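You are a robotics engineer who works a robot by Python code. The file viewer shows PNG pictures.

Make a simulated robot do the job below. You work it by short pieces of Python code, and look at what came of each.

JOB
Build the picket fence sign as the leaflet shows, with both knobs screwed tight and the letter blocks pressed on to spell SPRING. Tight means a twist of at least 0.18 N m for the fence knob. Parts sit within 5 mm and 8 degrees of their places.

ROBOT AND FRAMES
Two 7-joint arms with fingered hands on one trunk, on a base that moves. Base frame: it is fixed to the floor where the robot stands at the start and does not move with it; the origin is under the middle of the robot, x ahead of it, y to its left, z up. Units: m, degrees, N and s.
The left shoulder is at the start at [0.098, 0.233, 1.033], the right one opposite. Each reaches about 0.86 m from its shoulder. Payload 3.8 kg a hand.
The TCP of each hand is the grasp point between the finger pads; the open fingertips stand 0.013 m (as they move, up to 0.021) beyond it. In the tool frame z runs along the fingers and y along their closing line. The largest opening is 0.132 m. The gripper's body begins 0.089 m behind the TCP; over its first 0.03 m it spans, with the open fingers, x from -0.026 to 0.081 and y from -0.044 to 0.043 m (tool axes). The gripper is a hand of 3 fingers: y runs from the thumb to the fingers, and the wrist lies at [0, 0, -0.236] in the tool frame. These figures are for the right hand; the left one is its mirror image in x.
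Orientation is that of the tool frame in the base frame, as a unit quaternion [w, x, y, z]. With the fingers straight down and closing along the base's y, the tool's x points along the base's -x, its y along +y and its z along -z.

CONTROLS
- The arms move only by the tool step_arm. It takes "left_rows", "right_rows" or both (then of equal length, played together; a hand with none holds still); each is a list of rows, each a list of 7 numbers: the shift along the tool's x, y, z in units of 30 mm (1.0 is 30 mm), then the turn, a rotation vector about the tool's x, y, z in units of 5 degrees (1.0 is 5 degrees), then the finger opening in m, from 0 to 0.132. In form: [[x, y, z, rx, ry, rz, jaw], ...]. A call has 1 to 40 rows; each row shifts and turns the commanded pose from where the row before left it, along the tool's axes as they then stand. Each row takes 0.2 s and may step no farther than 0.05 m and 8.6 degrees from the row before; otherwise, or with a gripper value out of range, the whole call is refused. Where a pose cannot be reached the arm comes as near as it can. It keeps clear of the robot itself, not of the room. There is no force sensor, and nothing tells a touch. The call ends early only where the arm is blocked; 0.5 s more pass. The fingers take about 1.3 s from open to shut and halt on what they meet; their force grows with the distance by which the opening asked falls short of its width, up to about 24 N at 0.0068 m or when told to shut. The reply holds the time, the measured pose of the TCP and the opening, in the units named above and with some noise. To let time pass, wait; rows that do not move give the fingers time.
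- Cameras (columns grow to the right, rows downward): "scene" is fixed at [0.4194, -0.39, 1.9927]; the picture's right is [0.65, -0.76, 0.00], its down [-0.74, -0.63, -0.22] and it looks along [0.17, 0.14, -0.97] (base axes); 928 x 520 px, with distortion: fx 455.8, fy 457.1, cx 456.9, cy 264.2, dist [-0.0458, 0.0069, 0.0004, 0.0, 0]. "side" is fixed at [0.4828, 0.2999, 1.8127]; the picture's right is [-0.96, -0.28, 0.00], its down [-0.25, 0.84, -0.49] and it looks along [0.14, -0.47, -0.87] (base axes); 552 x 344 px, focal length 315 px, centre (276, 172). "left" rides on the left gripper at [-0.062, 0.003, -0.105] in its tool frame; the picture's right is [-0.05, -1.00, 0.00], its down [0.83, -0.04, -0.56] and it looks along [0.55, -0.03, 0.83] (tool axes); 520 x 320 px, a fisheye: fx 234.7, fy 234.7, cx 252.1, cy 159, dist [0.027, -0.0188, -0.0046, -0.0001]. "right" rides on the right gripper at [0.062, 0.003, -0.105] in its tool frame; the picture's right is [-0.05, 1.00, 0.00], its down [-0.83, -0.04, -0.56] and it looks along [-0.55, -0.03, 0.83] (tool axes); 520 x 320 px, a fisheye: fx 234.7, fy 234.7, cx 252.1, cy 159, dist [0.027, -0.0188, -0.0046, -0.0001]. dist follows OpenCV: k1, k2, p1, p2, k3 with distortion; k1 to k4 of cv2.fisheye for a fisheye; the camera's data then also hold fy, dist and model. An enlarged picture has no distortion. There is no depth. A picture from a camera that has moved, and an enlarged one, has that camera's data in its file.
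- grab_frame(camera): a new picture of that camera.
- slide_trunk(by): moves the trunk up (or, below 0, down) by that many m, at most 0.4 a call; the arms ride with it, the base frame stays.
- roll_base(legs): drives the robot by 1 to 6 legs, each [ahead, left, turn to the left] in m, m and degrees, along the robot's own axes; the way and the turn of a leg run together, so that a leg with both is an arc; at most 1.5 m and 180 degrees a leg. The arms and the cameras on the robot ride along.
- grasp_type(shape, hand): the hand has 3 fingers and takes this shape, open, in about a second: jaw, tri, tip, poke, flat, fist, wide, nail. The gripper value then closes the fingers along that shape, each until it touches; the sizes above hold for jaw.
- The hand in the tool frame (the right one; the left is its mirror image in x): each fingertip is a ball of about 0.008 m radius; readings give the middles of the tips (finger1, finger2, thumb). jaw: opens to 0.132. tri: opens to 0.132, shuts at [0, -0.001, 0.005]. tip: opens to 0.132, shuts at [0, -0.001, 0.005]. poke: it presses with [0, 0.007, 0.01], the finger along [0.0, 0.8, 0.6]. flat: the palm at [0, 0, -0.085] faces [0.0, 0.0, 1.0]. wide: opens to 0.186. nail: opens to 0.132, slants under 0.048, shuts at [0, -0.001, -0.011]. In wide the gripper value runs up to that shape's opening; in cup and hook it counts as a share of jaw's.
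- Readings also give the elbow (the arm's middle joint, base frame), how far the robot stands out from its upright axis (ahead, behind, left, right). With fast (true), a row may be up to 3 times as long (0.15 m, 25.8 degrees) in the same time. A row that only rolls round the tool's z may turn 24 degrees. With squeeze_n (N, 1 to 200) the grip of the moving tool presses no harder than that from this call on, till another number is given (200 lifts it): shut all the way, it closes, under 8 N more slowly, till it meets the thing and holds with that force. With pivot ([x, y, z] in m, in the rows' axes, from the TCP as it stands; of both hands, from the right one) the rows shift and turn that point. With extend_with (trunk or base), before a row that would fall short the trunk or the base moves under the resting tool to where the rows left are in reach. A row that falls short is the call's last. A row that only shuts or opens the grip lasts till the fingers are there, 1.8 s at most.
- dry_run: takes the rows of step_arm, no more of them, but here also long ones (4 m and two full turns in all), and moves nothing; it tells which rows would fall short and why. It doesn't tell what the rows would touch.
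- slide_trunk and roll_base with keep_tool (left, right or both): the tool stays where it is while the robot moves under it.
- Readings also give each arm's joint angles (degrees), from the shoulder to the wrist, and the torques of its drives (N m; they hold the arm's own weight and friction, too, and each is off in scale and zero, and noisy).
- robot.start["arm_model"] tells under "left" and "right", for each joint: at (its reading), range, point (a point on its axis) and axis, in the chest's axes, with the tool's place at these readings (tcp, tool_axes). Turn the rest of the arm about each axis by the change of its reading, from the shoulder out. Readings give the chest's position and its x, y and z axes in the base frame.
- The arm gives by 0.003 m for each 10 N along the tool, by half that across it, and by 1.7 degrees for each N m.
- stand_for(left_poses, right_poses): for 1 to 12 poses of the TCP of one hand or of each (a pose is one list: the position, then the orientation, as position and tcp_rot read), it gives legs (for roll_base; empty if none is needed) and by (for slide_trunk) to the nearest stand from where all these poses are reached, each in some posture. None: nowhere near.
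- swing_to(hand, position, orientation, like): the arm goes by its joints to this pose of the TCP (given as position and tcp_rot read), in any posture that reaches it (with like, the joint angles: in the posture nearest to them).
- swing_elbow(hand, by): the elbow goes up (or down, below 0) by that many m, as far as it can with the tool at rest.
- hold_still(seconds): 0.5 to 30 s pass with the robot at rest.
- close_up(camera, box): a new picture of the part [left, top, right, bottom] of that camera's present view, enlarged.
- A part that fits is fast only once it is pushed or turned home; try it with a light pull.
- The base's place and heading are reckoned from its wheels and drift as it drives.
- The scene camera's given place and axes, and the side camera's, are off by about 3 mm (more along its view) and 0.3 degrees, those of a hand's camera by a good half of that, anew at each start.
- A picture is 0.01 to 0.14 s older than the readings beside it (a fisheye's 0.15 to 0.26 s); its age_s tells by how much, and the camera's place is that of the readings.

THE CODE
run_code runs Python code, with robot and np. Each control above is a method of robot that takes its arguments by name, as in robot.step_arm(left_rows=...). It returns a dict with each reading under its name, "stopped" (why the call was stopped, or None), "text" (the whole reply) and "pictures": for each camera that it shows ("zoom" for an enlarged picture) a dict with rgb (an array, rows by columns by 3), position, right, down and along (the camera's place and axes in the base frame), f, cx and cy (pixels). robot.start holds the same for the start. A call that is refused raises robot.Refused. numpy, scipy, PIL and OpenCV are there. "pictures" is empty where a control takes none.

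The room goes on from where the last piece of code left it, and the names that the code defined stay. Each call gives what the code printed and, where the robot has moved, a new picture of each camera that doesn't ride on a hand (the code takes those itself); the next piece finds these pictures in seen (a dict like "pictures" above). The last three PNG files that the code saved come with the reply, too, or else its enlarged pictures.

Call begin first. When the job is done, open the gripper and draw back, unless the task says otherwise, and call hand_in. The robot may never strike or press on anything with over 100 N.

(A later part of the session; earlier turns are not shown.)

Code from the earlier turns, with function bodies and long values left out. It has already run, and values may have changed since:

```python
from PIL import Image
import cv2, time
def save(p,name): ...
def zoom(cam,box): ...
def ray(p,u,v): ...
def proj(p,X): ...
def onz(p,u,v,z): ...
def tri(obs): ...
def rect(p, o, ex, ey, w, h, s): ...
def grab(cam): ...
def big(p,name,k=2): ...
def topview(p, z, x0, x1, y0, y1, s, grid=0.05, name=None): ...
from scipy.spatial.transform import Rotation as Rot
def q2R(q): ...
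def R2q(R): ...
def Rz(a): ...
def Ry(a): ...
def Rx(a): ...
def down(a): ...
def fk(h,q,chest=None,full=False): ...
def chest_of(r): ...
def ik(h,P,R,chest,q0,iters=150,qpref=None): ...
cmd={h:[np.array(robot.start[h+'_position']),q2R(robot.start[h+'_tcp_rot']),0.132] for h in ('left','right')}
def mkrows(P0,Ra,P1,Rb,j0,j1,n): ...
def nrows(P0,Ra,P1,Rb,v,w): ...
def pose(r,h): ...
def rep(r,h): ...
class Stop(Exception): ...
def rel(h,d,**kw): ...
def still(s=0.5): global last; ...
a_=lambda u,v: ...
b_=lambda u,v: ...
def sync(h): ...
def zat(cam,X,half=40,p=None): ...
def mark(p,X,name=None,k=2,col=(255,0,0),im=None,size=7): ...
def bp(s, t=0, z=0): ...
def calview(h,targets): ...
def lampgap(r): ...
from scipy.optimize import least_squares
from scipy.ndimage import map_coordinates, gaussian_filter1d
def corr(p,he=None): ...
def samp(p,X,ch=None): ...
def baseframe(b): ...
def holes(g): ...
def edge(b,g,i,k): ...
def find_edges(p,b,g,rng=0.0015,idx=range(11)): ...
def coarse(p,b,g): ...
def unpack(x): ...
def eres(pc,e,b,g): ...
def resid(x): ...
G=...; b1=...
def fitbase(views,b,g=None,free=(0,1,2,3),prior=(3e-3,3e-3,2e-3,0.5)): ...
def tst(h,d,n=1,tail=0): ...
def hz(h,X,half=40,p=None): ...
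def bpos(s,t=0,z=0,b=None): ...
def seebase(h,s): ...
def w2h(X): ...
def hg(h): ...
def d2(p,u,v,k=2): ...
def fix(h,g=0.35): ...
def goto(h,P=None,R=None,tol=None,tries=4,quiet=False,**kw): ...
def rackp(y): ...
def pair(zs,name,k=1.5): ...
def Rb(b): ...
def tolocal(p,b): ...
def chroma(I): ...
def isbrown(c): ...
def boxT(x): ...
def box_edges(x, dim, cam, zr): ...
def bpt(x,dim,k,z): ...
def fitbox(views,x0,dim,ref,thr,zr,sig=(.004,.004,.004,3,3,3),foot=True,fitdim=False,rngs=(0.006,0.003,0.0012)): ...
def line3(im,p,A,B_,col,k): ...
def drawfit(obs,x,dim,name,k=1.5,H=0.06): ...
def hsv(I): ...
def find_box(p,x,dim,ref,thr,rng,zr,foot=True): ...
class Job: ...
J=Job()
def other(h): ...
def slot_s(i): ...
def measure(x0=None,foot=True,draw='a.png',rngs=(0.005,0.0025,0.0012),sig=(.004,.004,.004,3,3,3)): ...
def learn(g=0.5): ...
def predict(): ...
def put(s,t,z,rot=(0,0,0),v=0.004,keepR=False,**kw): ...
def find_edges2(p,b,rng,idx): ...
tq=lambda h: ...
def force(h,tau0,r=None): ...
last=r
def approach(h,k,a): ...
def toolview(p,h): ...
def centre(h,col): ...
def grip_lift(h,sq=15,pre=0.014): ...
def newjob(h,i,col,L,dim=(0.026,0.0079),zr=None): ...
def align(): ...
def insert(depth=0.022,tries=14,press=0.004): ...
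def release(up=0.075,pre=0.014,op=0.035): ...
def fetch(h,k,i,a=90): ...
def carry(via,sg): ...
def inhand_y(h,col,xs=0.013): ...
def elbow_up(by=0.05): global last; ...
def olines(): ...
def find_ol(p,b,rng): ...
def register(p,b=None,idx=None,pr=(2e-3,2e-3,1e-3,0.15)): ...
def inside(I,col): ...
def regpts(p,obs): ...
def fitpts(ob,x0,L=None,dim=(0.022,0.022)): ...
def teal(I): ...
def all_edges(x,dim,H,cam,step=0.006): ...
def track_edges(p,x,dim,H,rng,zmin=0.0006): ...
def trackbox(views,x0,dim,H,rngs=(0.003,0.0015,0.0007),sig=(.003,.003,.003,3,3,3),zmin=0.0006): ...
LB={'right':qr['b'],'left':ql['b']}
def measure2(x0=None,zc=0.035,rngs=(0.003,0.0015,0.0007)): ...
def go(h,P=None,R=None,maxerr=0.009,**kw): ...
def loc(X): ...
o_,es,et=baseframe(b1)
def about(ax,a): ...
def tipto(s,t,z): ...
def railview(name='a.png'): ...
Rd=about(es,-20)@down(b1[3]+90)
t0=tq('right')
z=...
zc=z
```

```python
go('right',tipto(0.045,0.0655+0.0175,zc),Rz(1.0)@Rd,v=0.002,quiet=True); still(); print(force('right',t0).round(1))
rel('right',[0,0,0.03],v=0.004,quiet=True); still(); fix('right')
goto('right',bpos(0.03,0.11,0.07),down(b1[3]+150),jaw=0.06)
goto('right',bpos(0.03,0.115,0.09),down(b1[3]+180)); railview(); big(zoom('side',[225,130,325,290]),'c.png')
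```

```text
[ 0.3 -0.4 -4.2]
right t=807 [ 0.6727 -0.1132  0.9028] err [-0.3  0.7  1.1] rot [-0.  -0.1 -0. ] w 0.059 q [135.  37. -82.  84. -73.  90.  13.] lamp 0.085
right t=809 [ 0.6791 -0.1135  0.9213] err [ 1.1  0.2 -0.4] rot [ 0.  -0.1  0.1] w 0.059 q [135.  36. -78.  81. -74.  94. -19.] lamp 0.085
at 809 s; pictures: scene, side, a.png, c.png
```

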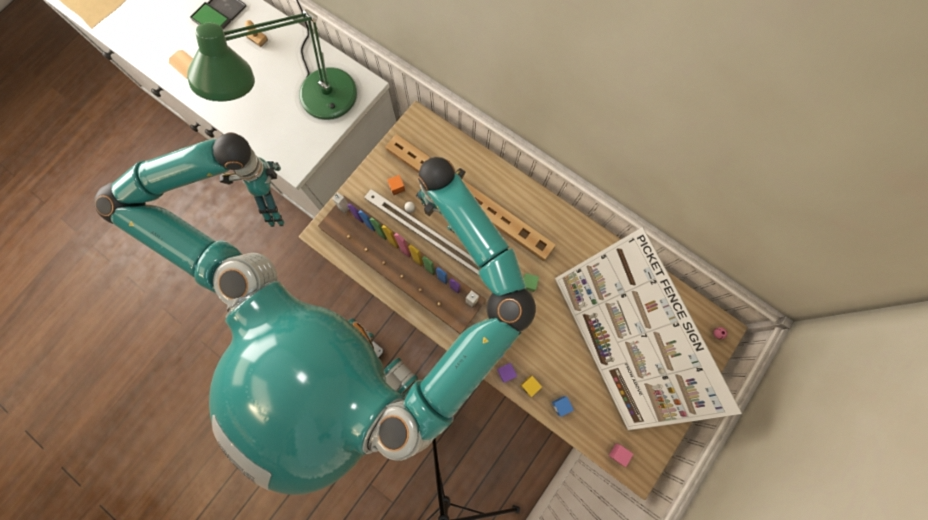

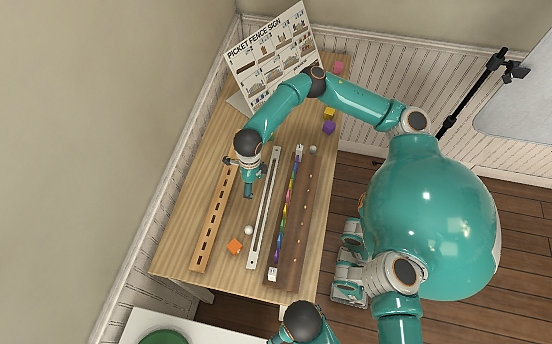

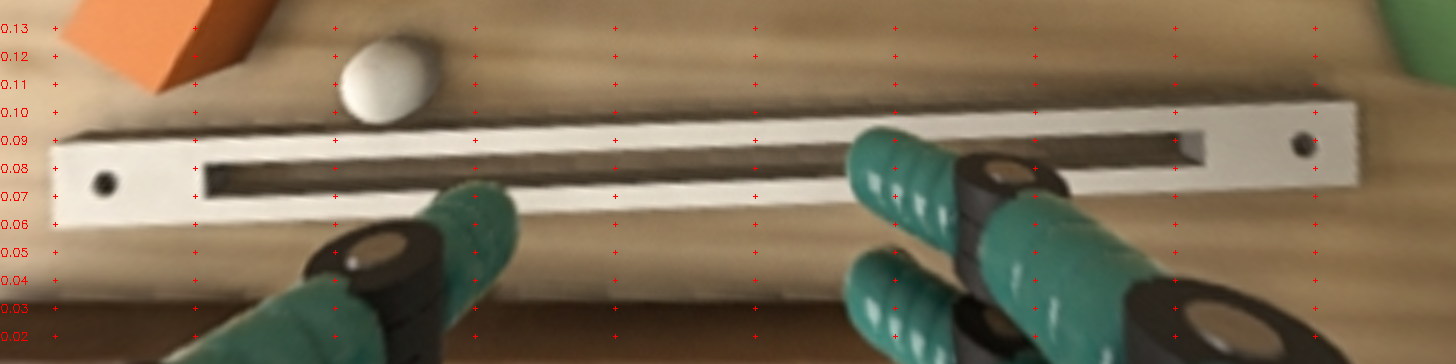

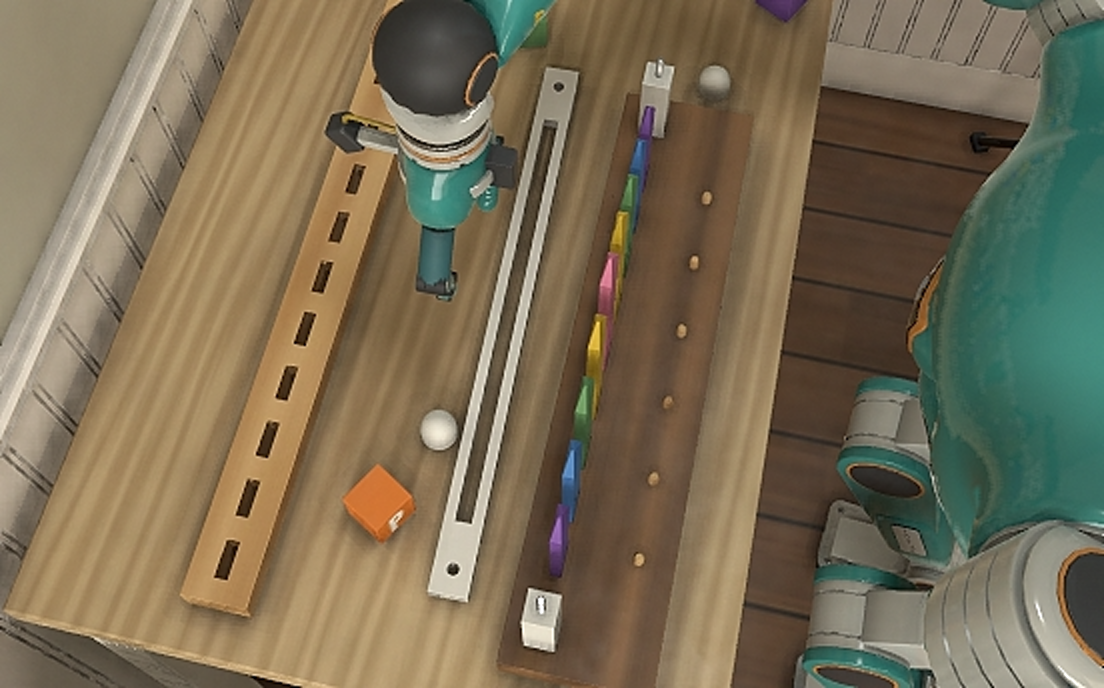

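```python
Rg=down(b1[3]+270+1.9)
goto('right',bpos(0.0316,0.10,0.09),Rg,jaw=0.044)
goto('right',bpos(0.0316,0.082,0.03),Rg,quiet=True)
goto('right',bpos(0.0316,0.082,-0.008),Rg,tol=0.0015,v=0.008); t0=tq('right')
p=toolview(hz('right',cmd['right'][0],80),'right'); big(p,'a.png')
im=rect(p,[0.07,-0.04,cmd['right'][0][2]-0.811],[0,1,0],[-1,0,0],0.08,0.2,4000); m=inside(im,'white')
for row in (40,120,700,780): k=np.nonzero(m[row])[0]; print(row,k[0]/4000-0.04,k[-1]/4000-0.04)
```

```text
right t=813 [ 0.6627 -0.115   0.9212] err [-0.5  1.1 -0.5] rot [ 0.1 -0.1  0.2] w 0.045 q [ 131.   37.  -71.   86.  -78.   98. -106.] lamp 0.084
right t=817 [ 0.6453 -0.1175  0.824 ] err [ 0.1 -0.3  0.3] rot [ 0.2 -0.2  0.1] w 0.045 q [ 122.   37.  -75.   94.  -85.   90. -101.] lamp 0.084
40 -0.0325 0.012999999999999998
120 -0.03225 0.012999999999999998
700 -0.017750000000000002 0.012749999999999997
780 -0.018000000000000002 0.012749999999999997
at 817 s; pictures: scene, side, a.png
```

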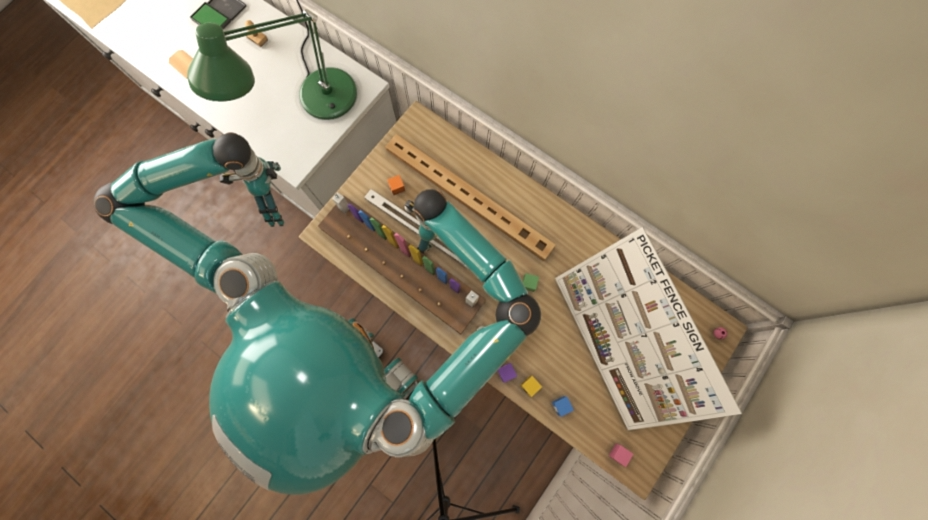

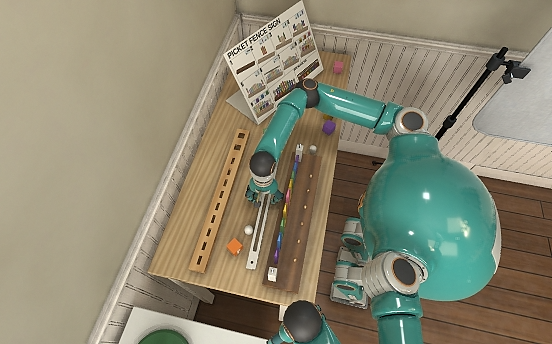

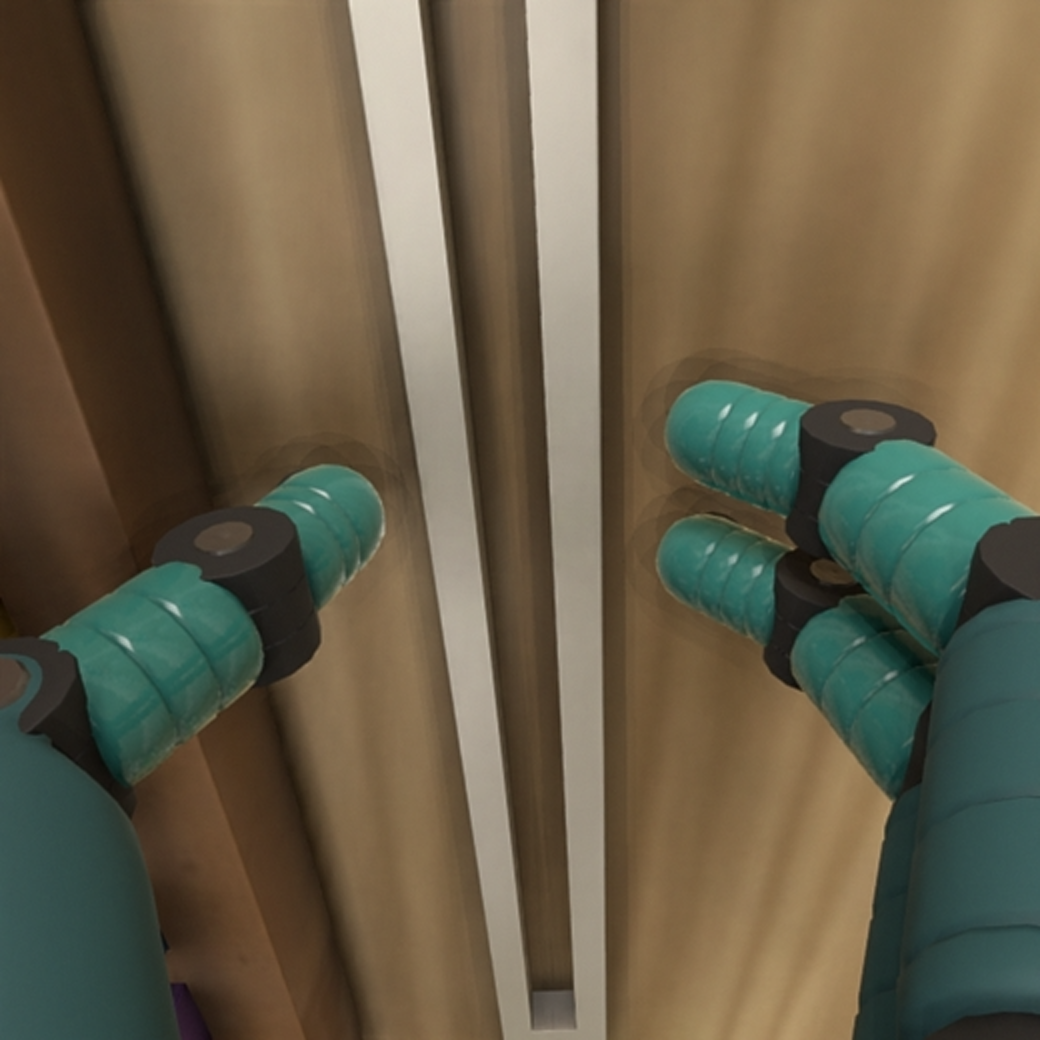

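```python
for z in np.arange(-0.014,-0.024,-0.0012):
    go('right',bpos(0.0316,0.0802,z),quiet=True); still(); F=force('right',t0); print(round(z,4),F.round(1),pose(last,'right')[0])
    if F[2]<-1.5: break
go('right',jaw=0.036,quiet=True); go('right',jaw=0.0,squeeze_n=12,quiet=True); still(); print(last['right_gripper_width'],last['right_fingertips'],force('right',t0).round(1))
rel('right',[0,0,0.012],v=0.003,quiet=True); still(1.0); print(last['right_gripper_width'],last['right_fingertips'],force('right',t0).round(1))
pair([hz('right',cmd['right'][0],80),hz('left',bpos(-0.18,0.075,-0.01),30)],'a.png'); big(zoom('scene',[455,255,535,330]),'b.png',1)
```

```text
-0.014 [-0.1  0.1 -0.5] [ 0.6443 -0.1167  0.8187]
-0.0152 [-0.1  0.1 -0.8] [ 0.6451 -0.1179  0.8171]
-0.0164 [-0.2  0.2 -0.4] [ 0.6445 -0.117   0.816 ]
-0.0176 [-0.2  0.2 -0.8] [ 0.6458 -0.1169  0.8154]
-0.0188 [-0.1 -0.8 -2.9] [ 0.6438 -0.1174  0.8141]
0.0263 [[0.0128, 0.0201, 0.0051], [-0.0116, 0.0211, 0.0056], [-0.0004, -0.0223, 0.0033]] [-0.2  0.1 -4.1]
0.0263 [[0.0128, 0.0201, 0.0051], [-0.0116, 0.0211, 0.0056], [-0.0004, -0.0223, 0.0033]] [-0.   0.1  0.1]
at 826 s; pictures: scene, side, a.png, b.png
```

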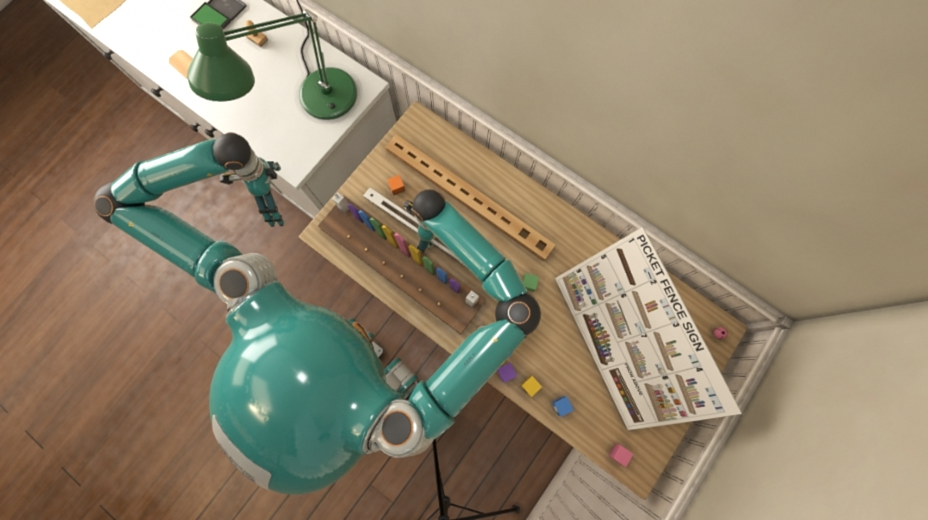

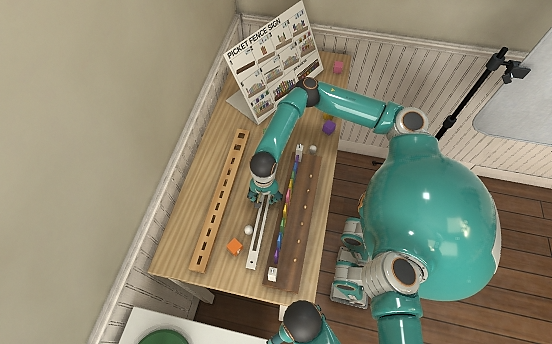

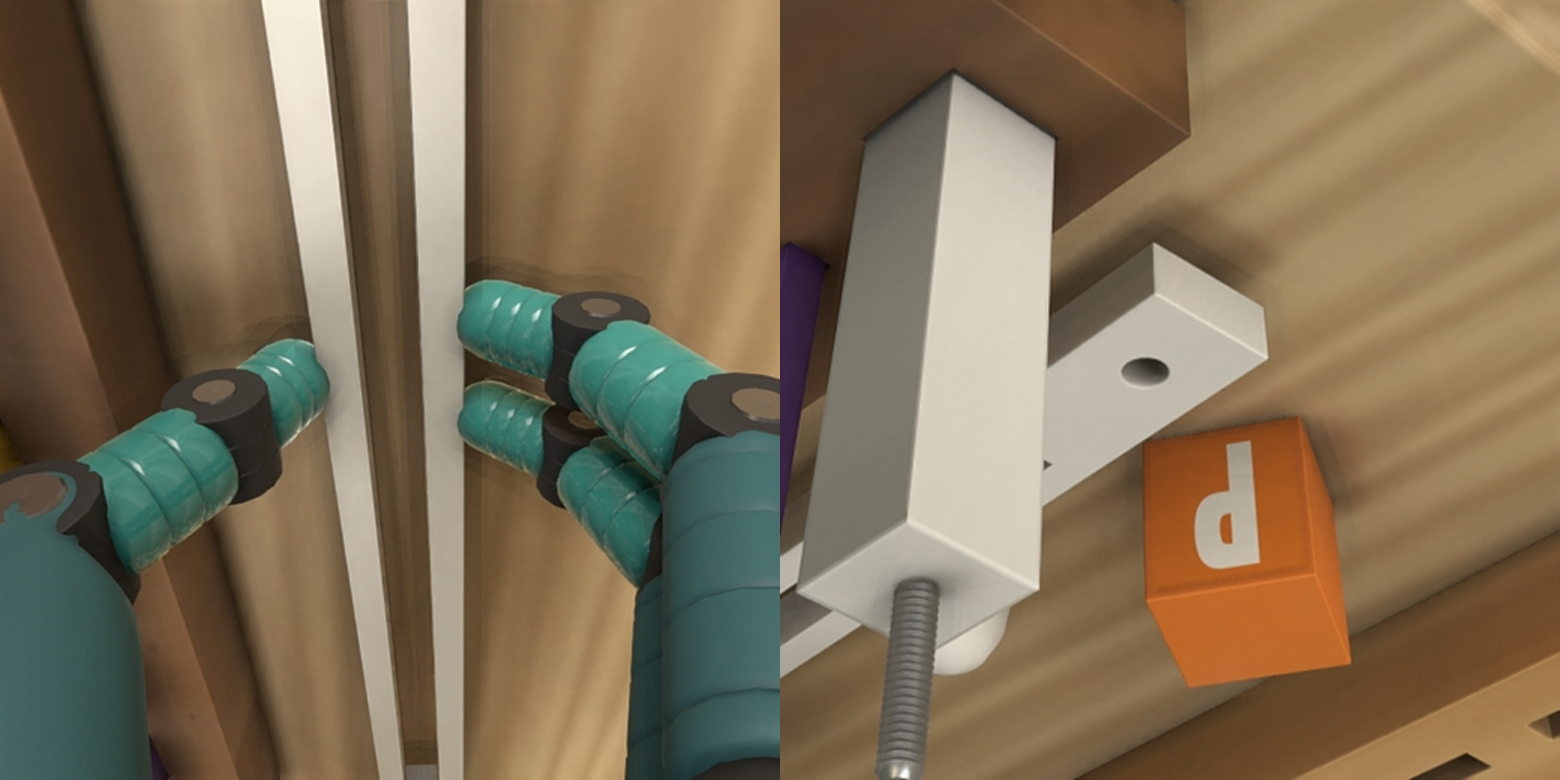

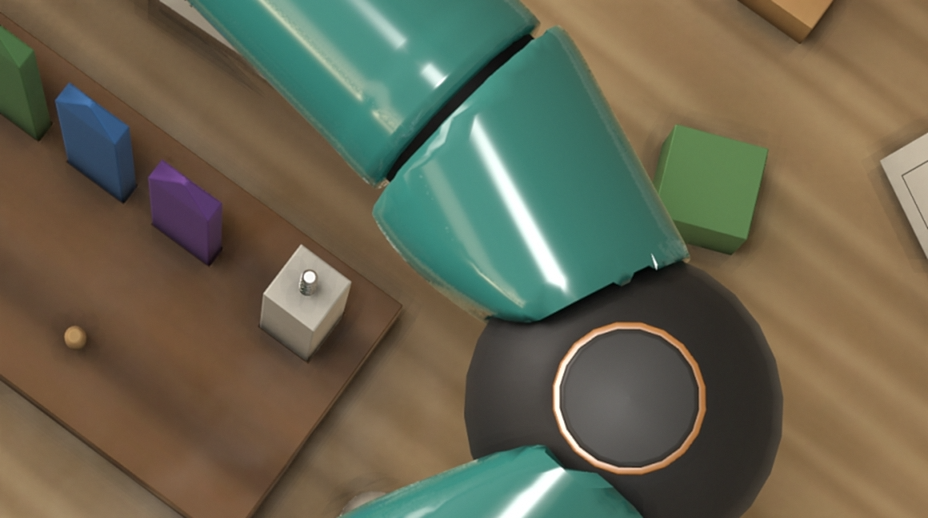

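```python
RL=dict(L=0.233,W=0.015,H=0.0117,sl=0.179,sw=0.0065,hs=0.2141,hr=0.0046)
def rail_edges(x,cam):
    o,R=boxT(x); c=R.T@(cam-o); L,W,H=RL['L'],RL['W'],RL['H']; E=[]; X=np.array([1.,0,0]);Y=np.array([0,1.,0]);Z=np.array([0,0,1.])
    for s in np.arange(-0.228,0.229,0.012):
        for a in (1,-1):
            E.append((np.array([s,a*W,H]),X))
            if a*c[1]>W+0.02: E.append((np.array([s,a*W,0]),X))
            if abs(s)<RL['sl']-0.003: E.append((np.array([s,a*RL['sw'],H]),X))
    for a in (1,-1):
        for t in (-.011,-.004,.004,.011):
            E.append((np.array([a*L,t,H]),Y))
            if a*c[0]>L+0.02: E.append((np.array([a*L,t,0]),Y))
        for t in (-.003,.003): E.append((np.array([a*RL['sl'],t,H]),Y))
        for th in np.radians(np.arange(0,360,45)): E.append((np.array([a*RL['hs']+RL['hr']*np.cos(th),RL['hr']*np.sin(th),H]),0.5*np.array([-np.sin(th),np.cos(th),0])))
    return E
def track_model(p,x,edges,rng,okf=None):
    o,R=boxT(x); out=[]; Hh,W=p['rgb'].shape[:2]; F=[p['rgb'][...,cc].astype(np.float32) for cc in range(3)]
    for m,d in edges:
        c=o+R@m; dep=(c-p['position'])@p['along']
        if dep<0.03: continue
        uv=proj(p,[c,c+R@d*0.002]); tt=uv[1]-uv[0]; L=np.linalg.norm(tt)
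        if L<0.5 or not(0<uv[0,0]<W and 0<uv[0,1]<Hh): continue
        n=np.array([tt[1],-tt[0]])/L; pxmm=p['f']/dep/1000; rp=max(1.5,rng*1000*pxmm)
        ds=np.arange(-rp-3,rp+3,0.25); U=uv[0]+np.linspace(-1,1,5)[:,None,None]*tt+ds[None,:,None]*n
        if not((U[...,0]>1)&(U[...,0]<W-2)&(U[...,1]>1)&(U[...,1]<Hh-2)).all(): continue
        I=np.stack([map_coordinates(F[cc],[U[...,1],U[...,0]],order=1) for cc in range(3)],-1).mean(0)
        gm=np.linalg.norm(gaussian_filter1d(I,2.5,axis=0,order=1),axis=1)*4; j=12+np.argmax(gm[12:-12])
        if gm[j]<6 or j in (12,len(ds)-13) or teal(I[j-11:j+12]).mean()>0.25: continue
        if okf is not None and not(okf(I[j-11:j-7].mean(0)) or okf(I[j+8:j+12].mean(0))): continue
        out.append((m,0,uv[0]+ds[j]*n,n,pxmm))
    return out
def fit_model(views,x0,edgef,rngs,sig,okf=None):
    x0=np.array(x0,float); sig=np.array(sig); x=x0.copy()
    for rng in rngs:
        obs=[(p,track_model(p,x,edgef(x,p['position']),rng,okf)) for p in views]
        arr=[(p,np.array([k[0] for k in e]),np.array([k[2] for k in e]),np.array([k[3] for k in e]),np.array([k[4] for k in e])) for p,e in obs if e]
        def f(d):
            o,R=boxT(x0+d*sig); return np.concatenate([((proj(p,o+m@R.T)-u)*n).sum(1)/np.maximum(s,3) for p,m,u,n,s in arr]+[d*0.08])
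        s=least_squares(f,(x-x0)/sig,loss='cauchy',f_scale=max(0.15,rng*200)); x=x0+s.x*sig
    return x,obs,float(np.median(np.abs(s.fun[:-6])))
def draw_model(obs,x,edgef,name,k=1.5,extra=None):
    o,R=boxT(x); ims=[]
    for p,e in obs:
        im=cv2.resize(p['rgb'],None,fx=k,fy=k,interpolation=cv2.INTER_CUBIC)
        for m,d in edgef(x,p['position']):
            if (o+R@m-p['position'])@p['along']>0.03: line3(im,p,o+R@(m-d*0.002),o+R@(m+d*0.002),(0,255,0),k)
        for _,_,u,_,_ in e: cv2.circle(im,tuple(np.round((u+.5)*k-.5).astype(int).tolist()),2,(255,0,0),1)
        for _,_,u,_ in p.get('e',[]): cv2.circle(im,tuple(np.round((u+.5)*k-.5).astype(int).tolist()),3,(0,255,255),1)
        if extra is not None: mark(p,extra,k=k,im=im,col=(255,0,255))
        ims.append(im)
    h=max(i.shape[0] for i in ims)
    Image.fromarray(np.hstack([np.pad(i,((0,h-i.shape[0]),(0,0),(0,0))) for i in ims])).save(name)
iswhite=lambda c: bool(inside(c,'white'))
goto('right',bpos(0.0,0.082,0.045),down(b1[3]+270),v=0.006,w=1)
zr=hz('right',bpos(0.03,0.082,0.045),110); zl=hz('left',bpos(-0.2,0.05,0.03),45)
big(zr,'a.png'); big(zl,'b.png'); print(last['right_gripper_width'],last['right_fingertips'])
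```

```text
right t=830 [ 0.6444 -0.0864  0.8773] err [ 1.  -0.8  0.6] rot [-0.1  0.4 -0.1] w 0.0263 q [ 129.   32.  -74.   87.  -80.   94. -100.] lamp 0.084
0.0263 [[0.0128, 0.0201, 0.0051], [-0.0116, 0.0211, 0.0056], [-0.0004, -0.0223, 0.0033]]
at 830 s; pictures: scene, side, a.png, b.png
```

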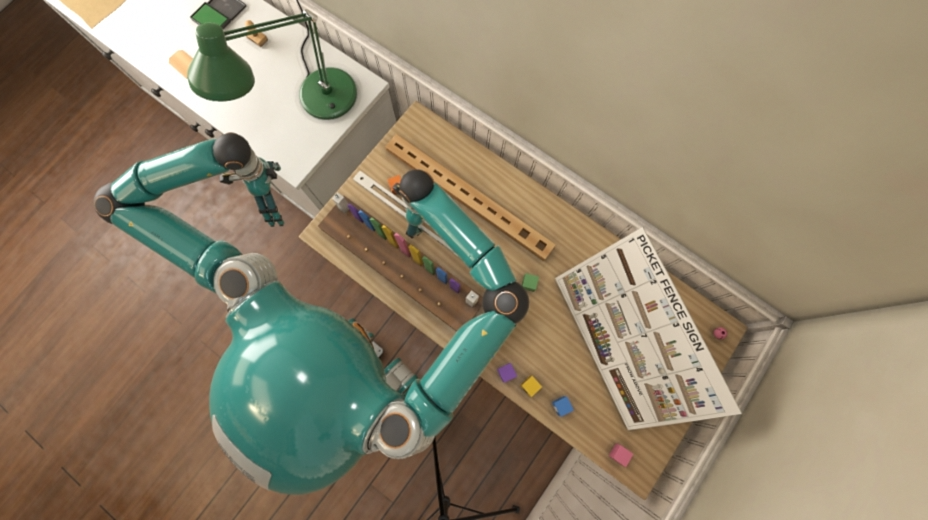

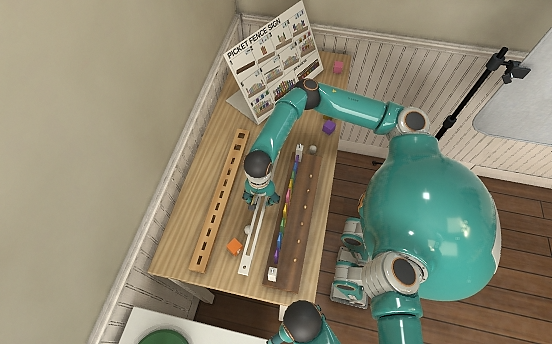

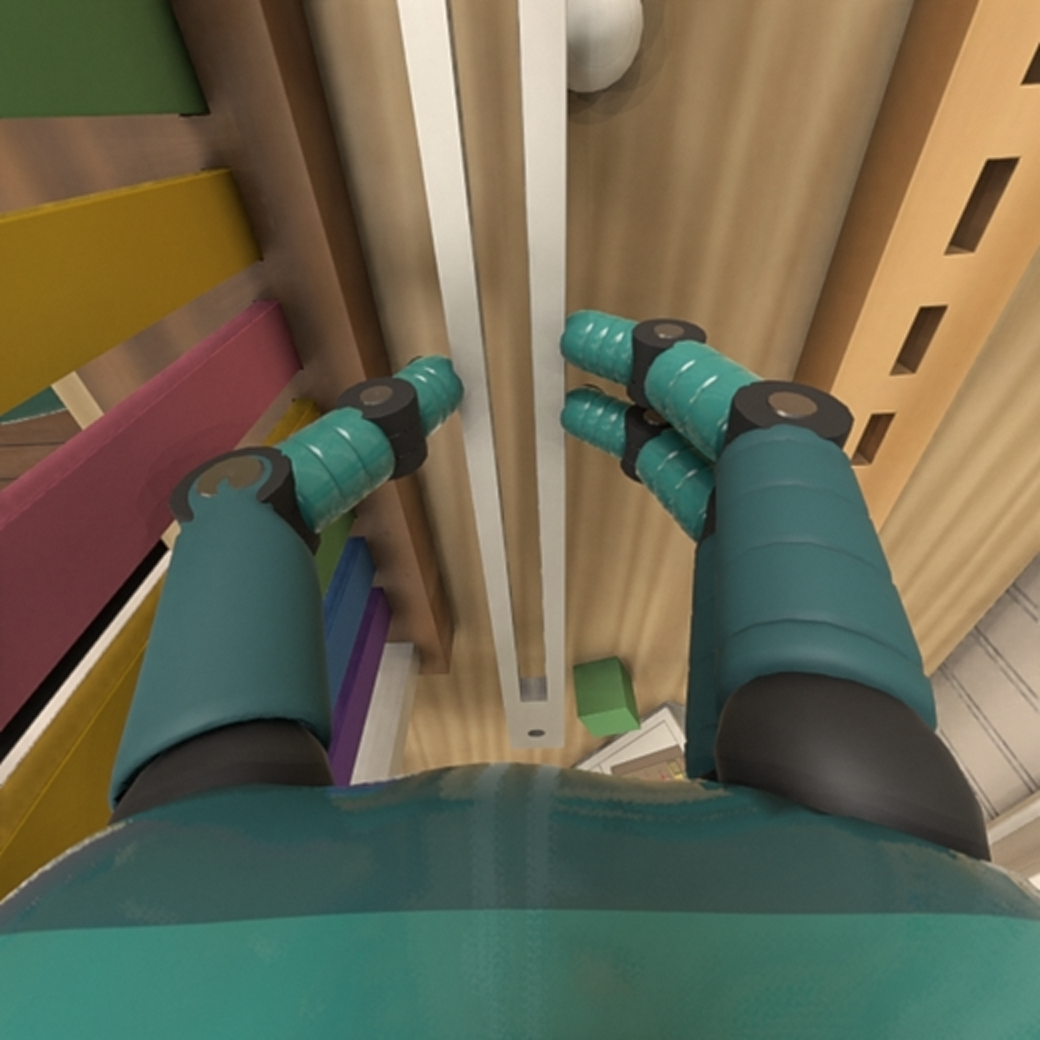

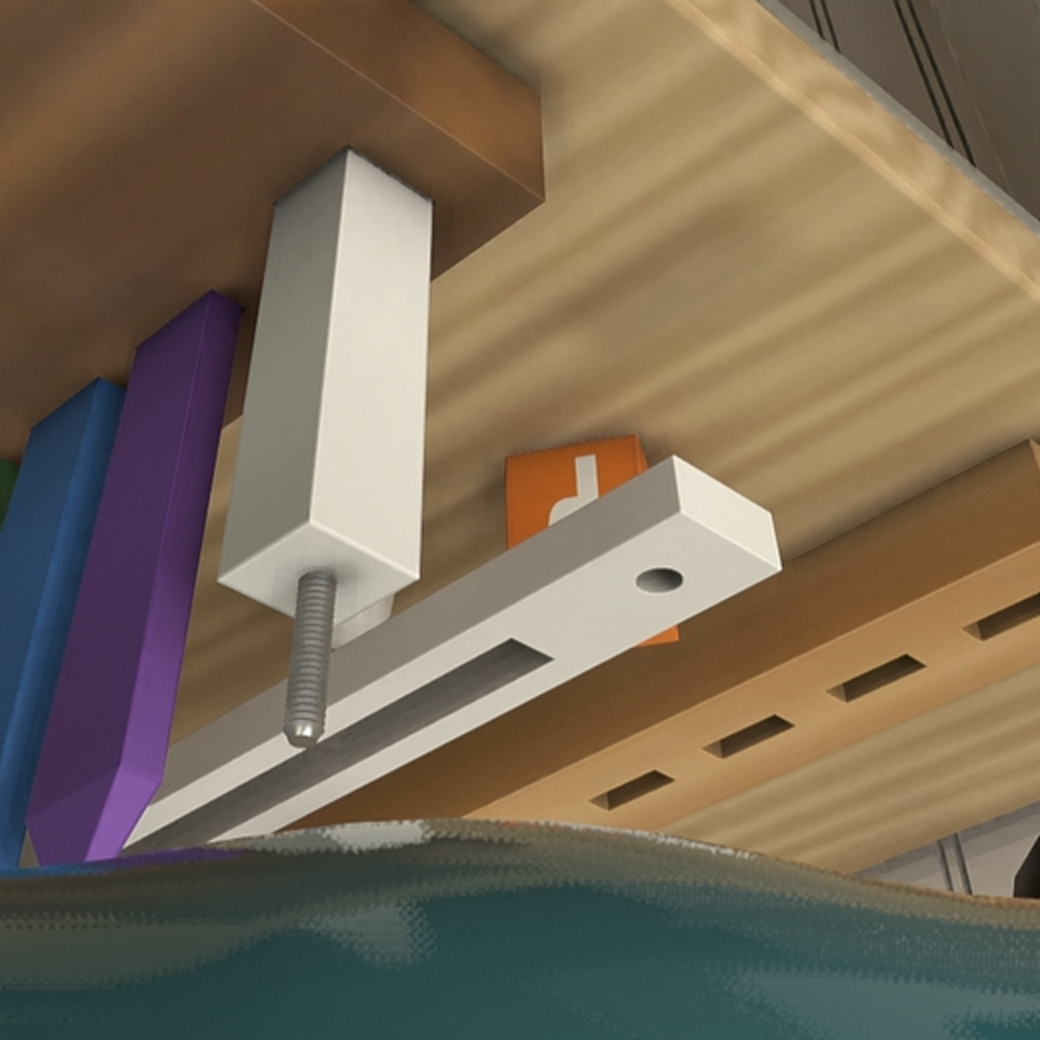

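```python
LB['right']=b1.copy()
def rail_views():
    P,R=pose(last,'right'); pr=hg('right')
    near=hz('right',P+R@[0.01,0,0],75); far=hz('right',P+R@[-0.13,0,0.01],42)
    qn=register(near,b=LB['right']); 
    if qn['ne']<6: qn=dict(tolocal(near,LB['right']),b=LB['right'],ne=0)
    qf=dict(tolocal(far,qn['b']),b=qn['b'],ne=0)
    ql=register(hz('left',bpos(-0.205,J.lt,J.lz),J.lh),b=LB['left'])
    if ql['ne']>=10: LB['left']=ql['b']
    Rl=Rb(qn['b']); J.tcp=Rl.T@(P-qn['b'][:3]); J.tR=Rl.T@R
    return [qn,qf,ql]
def rail_measure(x0=None,use=(0,1,2),rngs=(0.003,0.0015,0.0007),sig=(.002,.002,.002,3,0.7,0.7)):
    vs=rail_views()
    if x0 is None: x0=np.r_[J.tcp+J.tR@J.inh[0],np.degrees(Rot.from_matrix(J.tR@J.inh[1]).as_rotvec())]
    x,obs,m=fit_model([vs[i] for i in use],x0,rail_edges,rngs,sig,iswhite); J.x=x; J.vs=vs
    draw_model(obs,x,rail_edges,'a.png',k=1.1); o,R=boxT(x)
    print('centre',(x[:3]*1e3).round(1),'rot',x[3:].round(2),'L hole',((o+R@[-RL['hs'],0,0]-[-G['ps'],0,0])*1e3).round(1),'R hole',((o+R@[RL['hs'],0,0]-[G['ps'],0,0])*1e3).round(1),[len(e) for _,e in obs],[v['ne'] for v in vs],round(m,2),'db',((vs[0]['b']-b1)*[1e3,1e3,1e3,1]).round(1))
J.h='right';J.i=5;J.lt=0.04;J.lz=0.03;J.lh=50;J.off=None
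vs=rail_views()
rail_measure(np.r_[J.tcp+[0,-0.0008,-0.0135],0,0,0],rngs=(0.004,0.003,0.0015,0.0007),sig=(.003,.002,.002,4,1,1)); learn(1); print(J.inh)
```

```text
centre [ 1.2 83.9 32.1] rot [-0.98 -0.27 -0.08] L hole [ 1.3 84.2 31.1] R hole [ 1.2 83.6 33.1] [58, 68, 77] [10, 0, 12] 0.08 db [-1.9 -0.1  0.2 -0.2]
(array([-0.0007, -0.001 ,  0.0134]), array([[-1.    , -0.004 ,  0.0034],
       [-0.004 ,  0.9999,  0.0101],
       [-0.0034,  0.0101, -0.9999]]))
at 830 s; pictures: a.png
```

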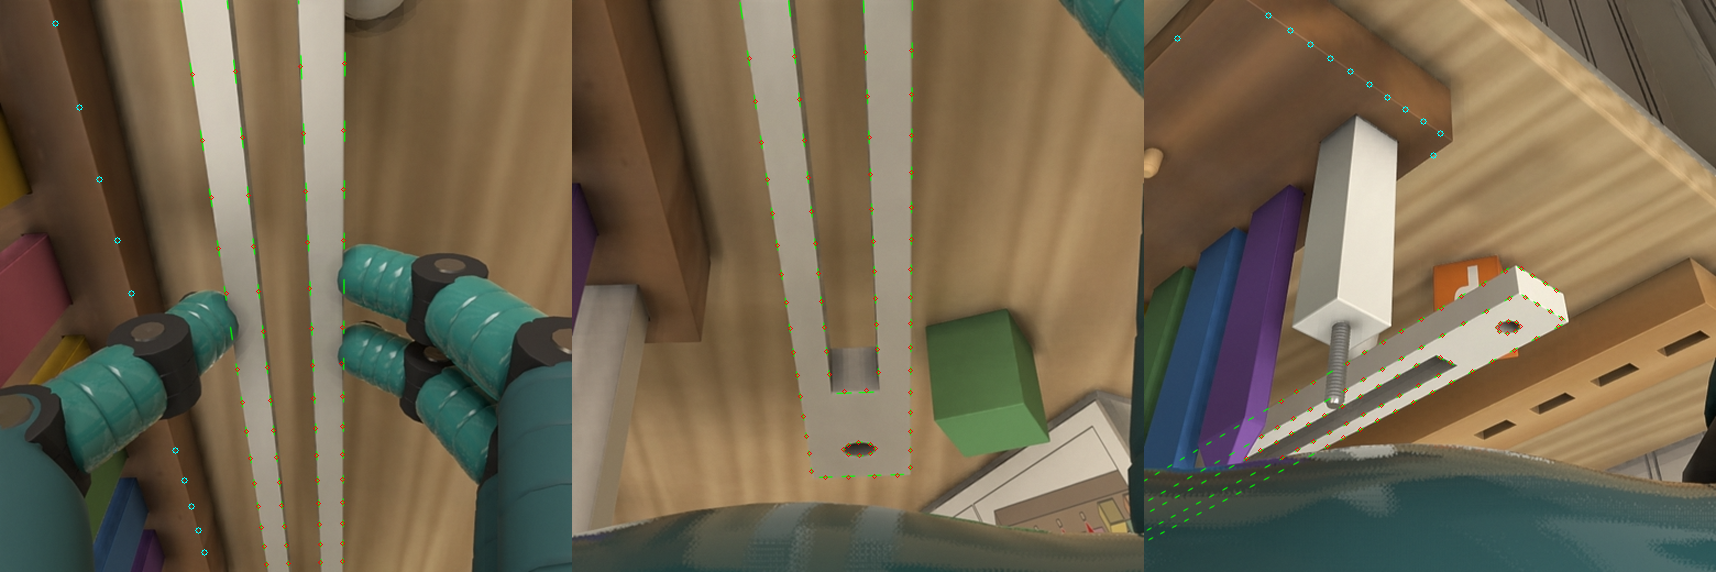

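```python
goto('left',[0.46,0.23,0.95],down(135))
def rput(s,t,z,rot=(0,0,0),v=0.004,keepR=False): put(s,t,z,rot,v=v,keepR=keepR)
rput(0,0.082,0.178,v=0.012); rail_measure(use=(0,1)); learn(0.5)
rput(0,0.0,0.178,v=0.008); rail_measure(use=(0,1)); learn(0.5); print(last['right_gripper_width'],last['right_joint angles'])
big(zoom('side',[240,130,330,290]),'c.png')
```

```text
left t=831 [0.4614 0.23   0.9499] err [ 1.4  0.  -0.1] rot [0.2 0.3 0.1] w 0.1318 q [140. 128. -80. 136. -61. 105.  87.] lamp 0.092
centre [ -2.6  82.7 175.4] rot [-0.21 -0.48 -0.13] L hole [ -2.6  83.2 173.6] R hole [ -2.7  82.2 177.2] [57, 68] [10, 0, 13] 0.05 db [-1.5 -0.1 -1.1 -0. ]
centre [  1.   -4.4 178. ] rot [-0.54 -0.37 -0.22] L hole [  1.1  -3.6 176.6] R hole [  1.   -5.2 179.4] [55, 66] [0, 0, 13] 0.05 db [0. 0. 0. 0.]
0.0263 [144.6, 36.2, -67.7, 93.7, -63.6, 101.6, -89.2]
at 837 s; pictures: scene, side, a.png, c.png
```

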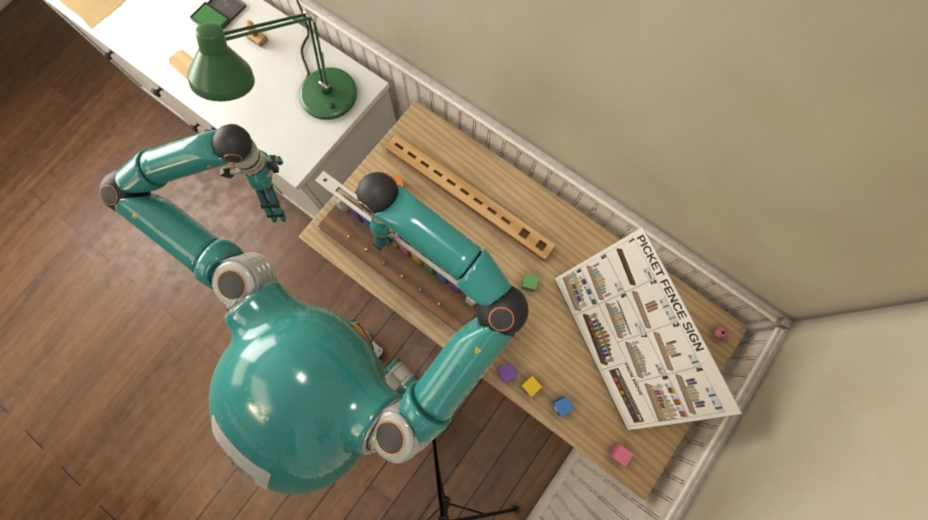

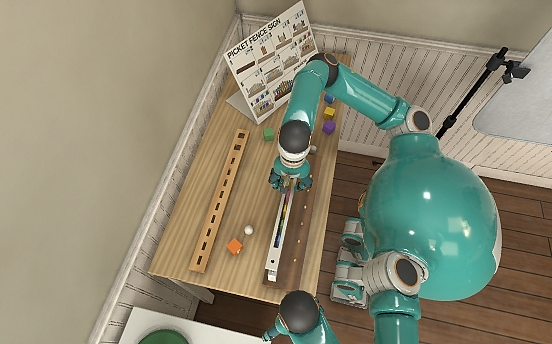

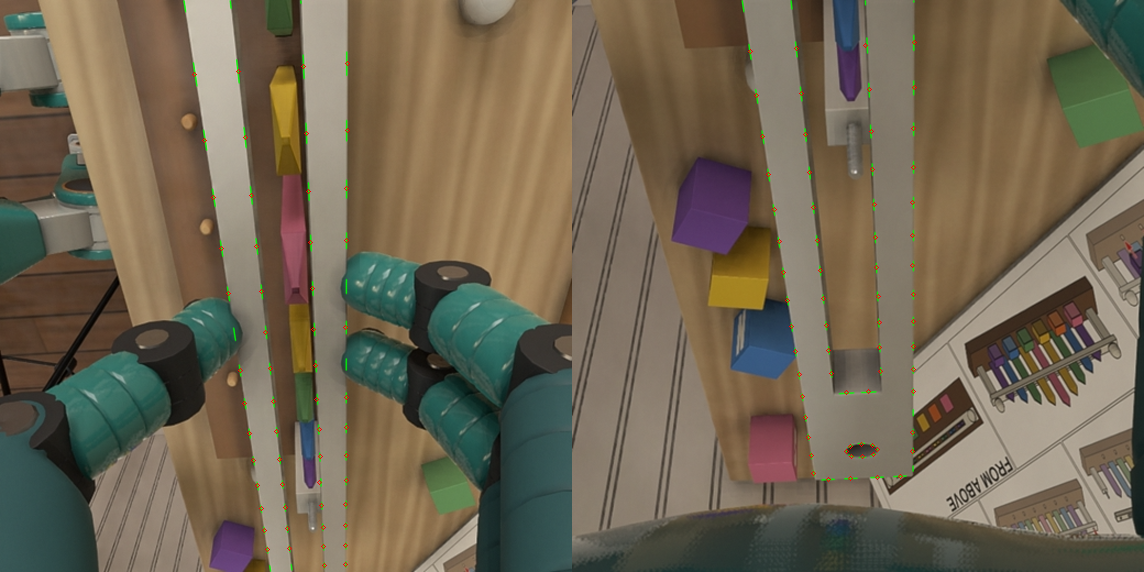

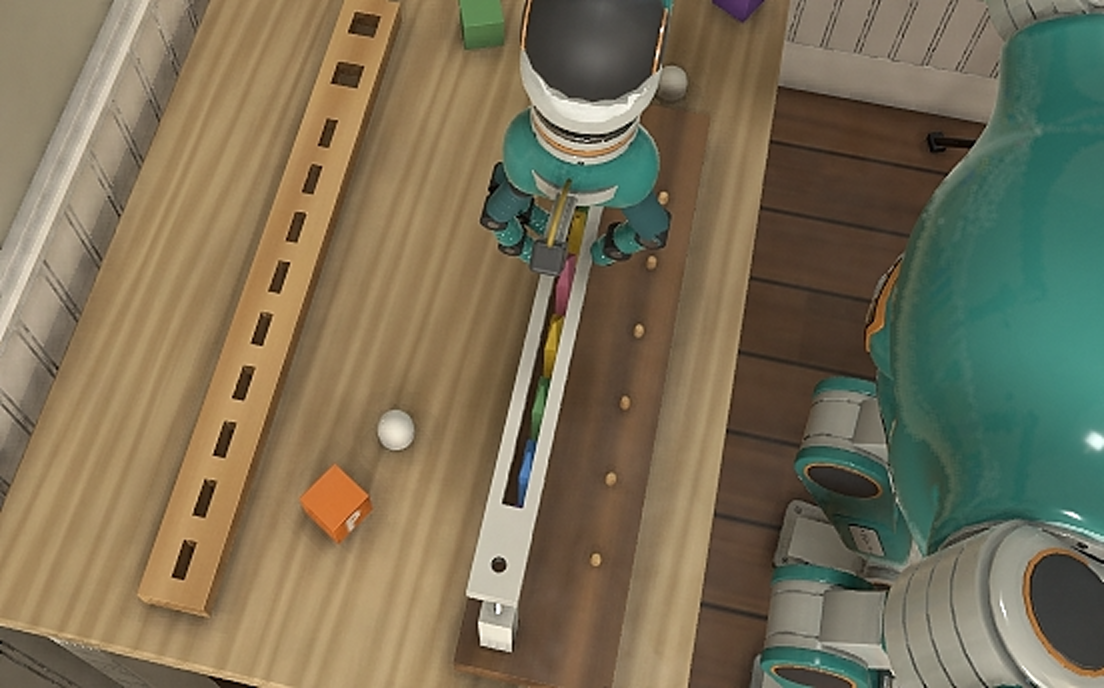

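```python
k=1.1
print(onz(*d2(J.vs[0],295,291,k),0.165),onz(*d2(J.vs[0],286,145,k),0.15),onz(*d2(J.vs[1],856-572,171,k),0.096),onz(*d2(J.vs[1],851-572,97,k),0.105))
t0=tq('right')
rput(0,0.0,0.170); rail_measure(use=(0,1)); learn(0.4); print(force('right',t0).round(1))
```

```text
[ 0.0015 -0.0027  0.165 ] [-0.0382 -0.0027  0.15  ] [ 0.2158 -0.0027  0.096 ] [ 0.1625 -0.0026  0.105 ]
centre [ -0.1   1.1 167.3] rot [ 1.13 -0.2   0.34] L hole [ -0.1  -0.2 166.6] R hole [ -0.2   2.3 168.1] [56, 67] [8, 0, 13] 0.04 db [-0.5 -0.   0.  -0.1]
[0.  0.  0.5]
at 839 s; pictures: scene, side, a.png
```

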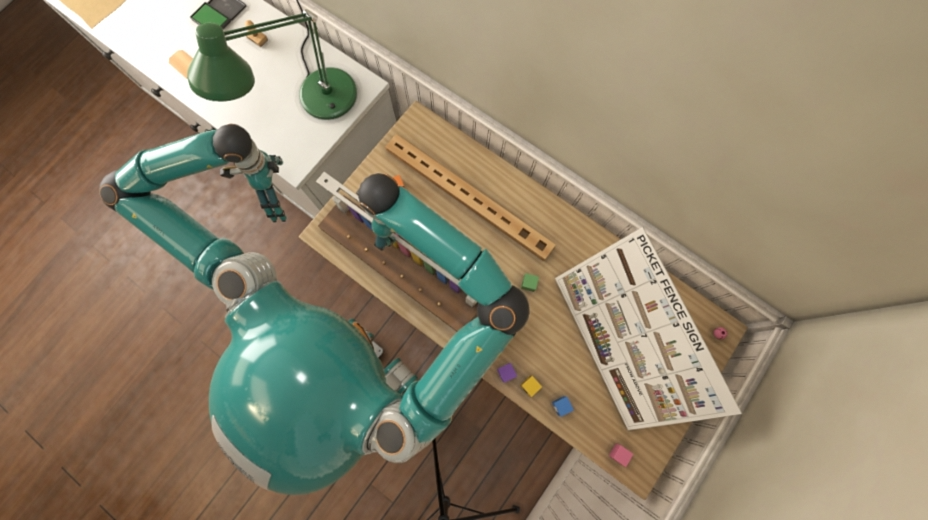

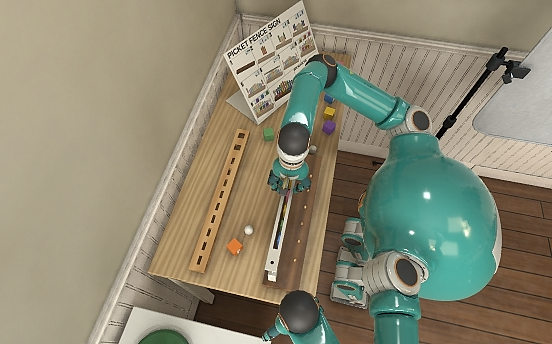

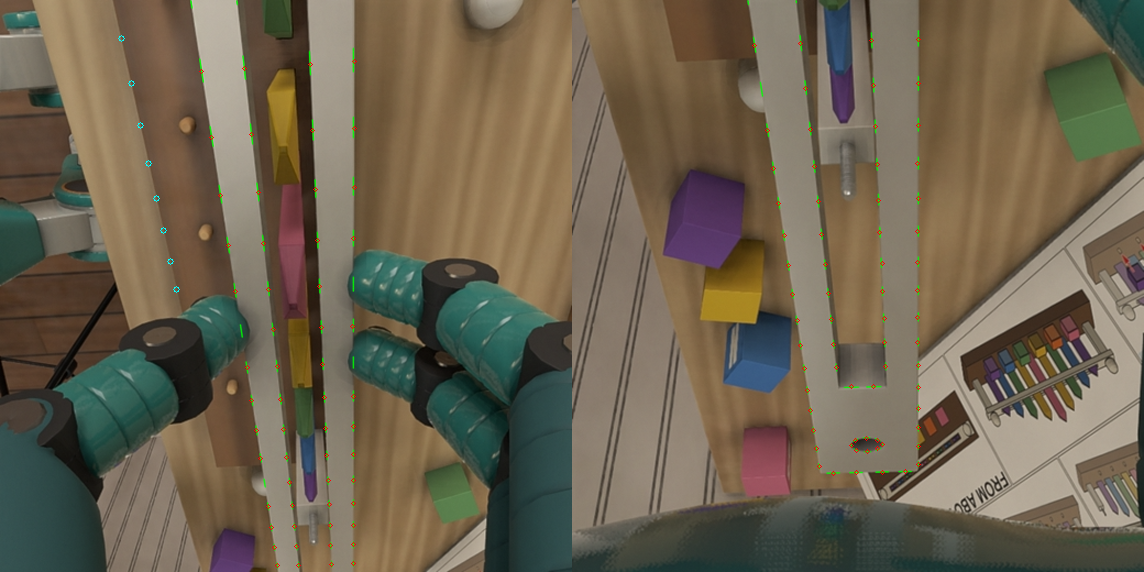

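```python
J.lt=0.0; J.lz=0.045; J.lh=62
for z in (0.155,0.14,0.125,0.112,0.102):
    rput(0,0,z,v=0.003); F=force('right',t0); rail_measure(use=(0,1) if z>0.13 else (0,1,2)); print('   F',F.round(1))
    if F[2]<-2.5 or np.abs(J.x[3:]).max()>3: break
    if J.vs[0]['ne']>=5: learn(0.4)
```

```text
centre [ -0.4  -0.1 154.2] rot [0.69 0.27 0.31] L hole [ -0.3  -1.3 155.2] R hole [ -0.4   1.  153.2] [57, 68] [8, 0, 20] 0.03 db [-2.1 -0.1  0.1 -0.2]
   F [0.1 0.1 1. ]
centre [ -0.6   1.3 140.4] rot [ 0.37  0.07 -0.06] L hole [ -0.5   1.6 140.7] R hole [ -0.6   1.1 140.1] [57, 68] [8, 0, 20] 0.04 db [-2.3 -0.1  0.1 -0.1]
   F [-0.1  0.1  0.5]
centre [  1.9  -0.4 126.4] rot [ 1.07  0.51 -0.08] L hole [  1.9  -0.1 128.3] R hole [  1.8  -0.7 124.5] [54, 66, 37] [8, 0, 20] 0.05 db [-0.  -0.   0.  -0.1]
   F [-0.1  0.1  1.1]
centre [  1.   -0.  112.8] rot [ 0.64  0.18 -0.06] L hole [  1.    0.2 113.4] R hole [  0.9  -0.2 112.1] [51, 69, 55] [8, 0, 20] 0.06 db [-1.6 -0.1  0.1 -0.2]
   F [-0.1  0.1  1.3]
centre [  0.3   0.6 102. ] rot [ 0.11  0.14 -0.08] L hole [  0.4   1.  102.5] R hole [  0.3   0.3 101.5] [43, 65, 64] [17, 0, 19] 0.08 db [-2.4 -0.1 -1.4  0. ]
   F [-0.2  0.1  1.2]
at 848 s; pictures: scene, side, a.png
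```

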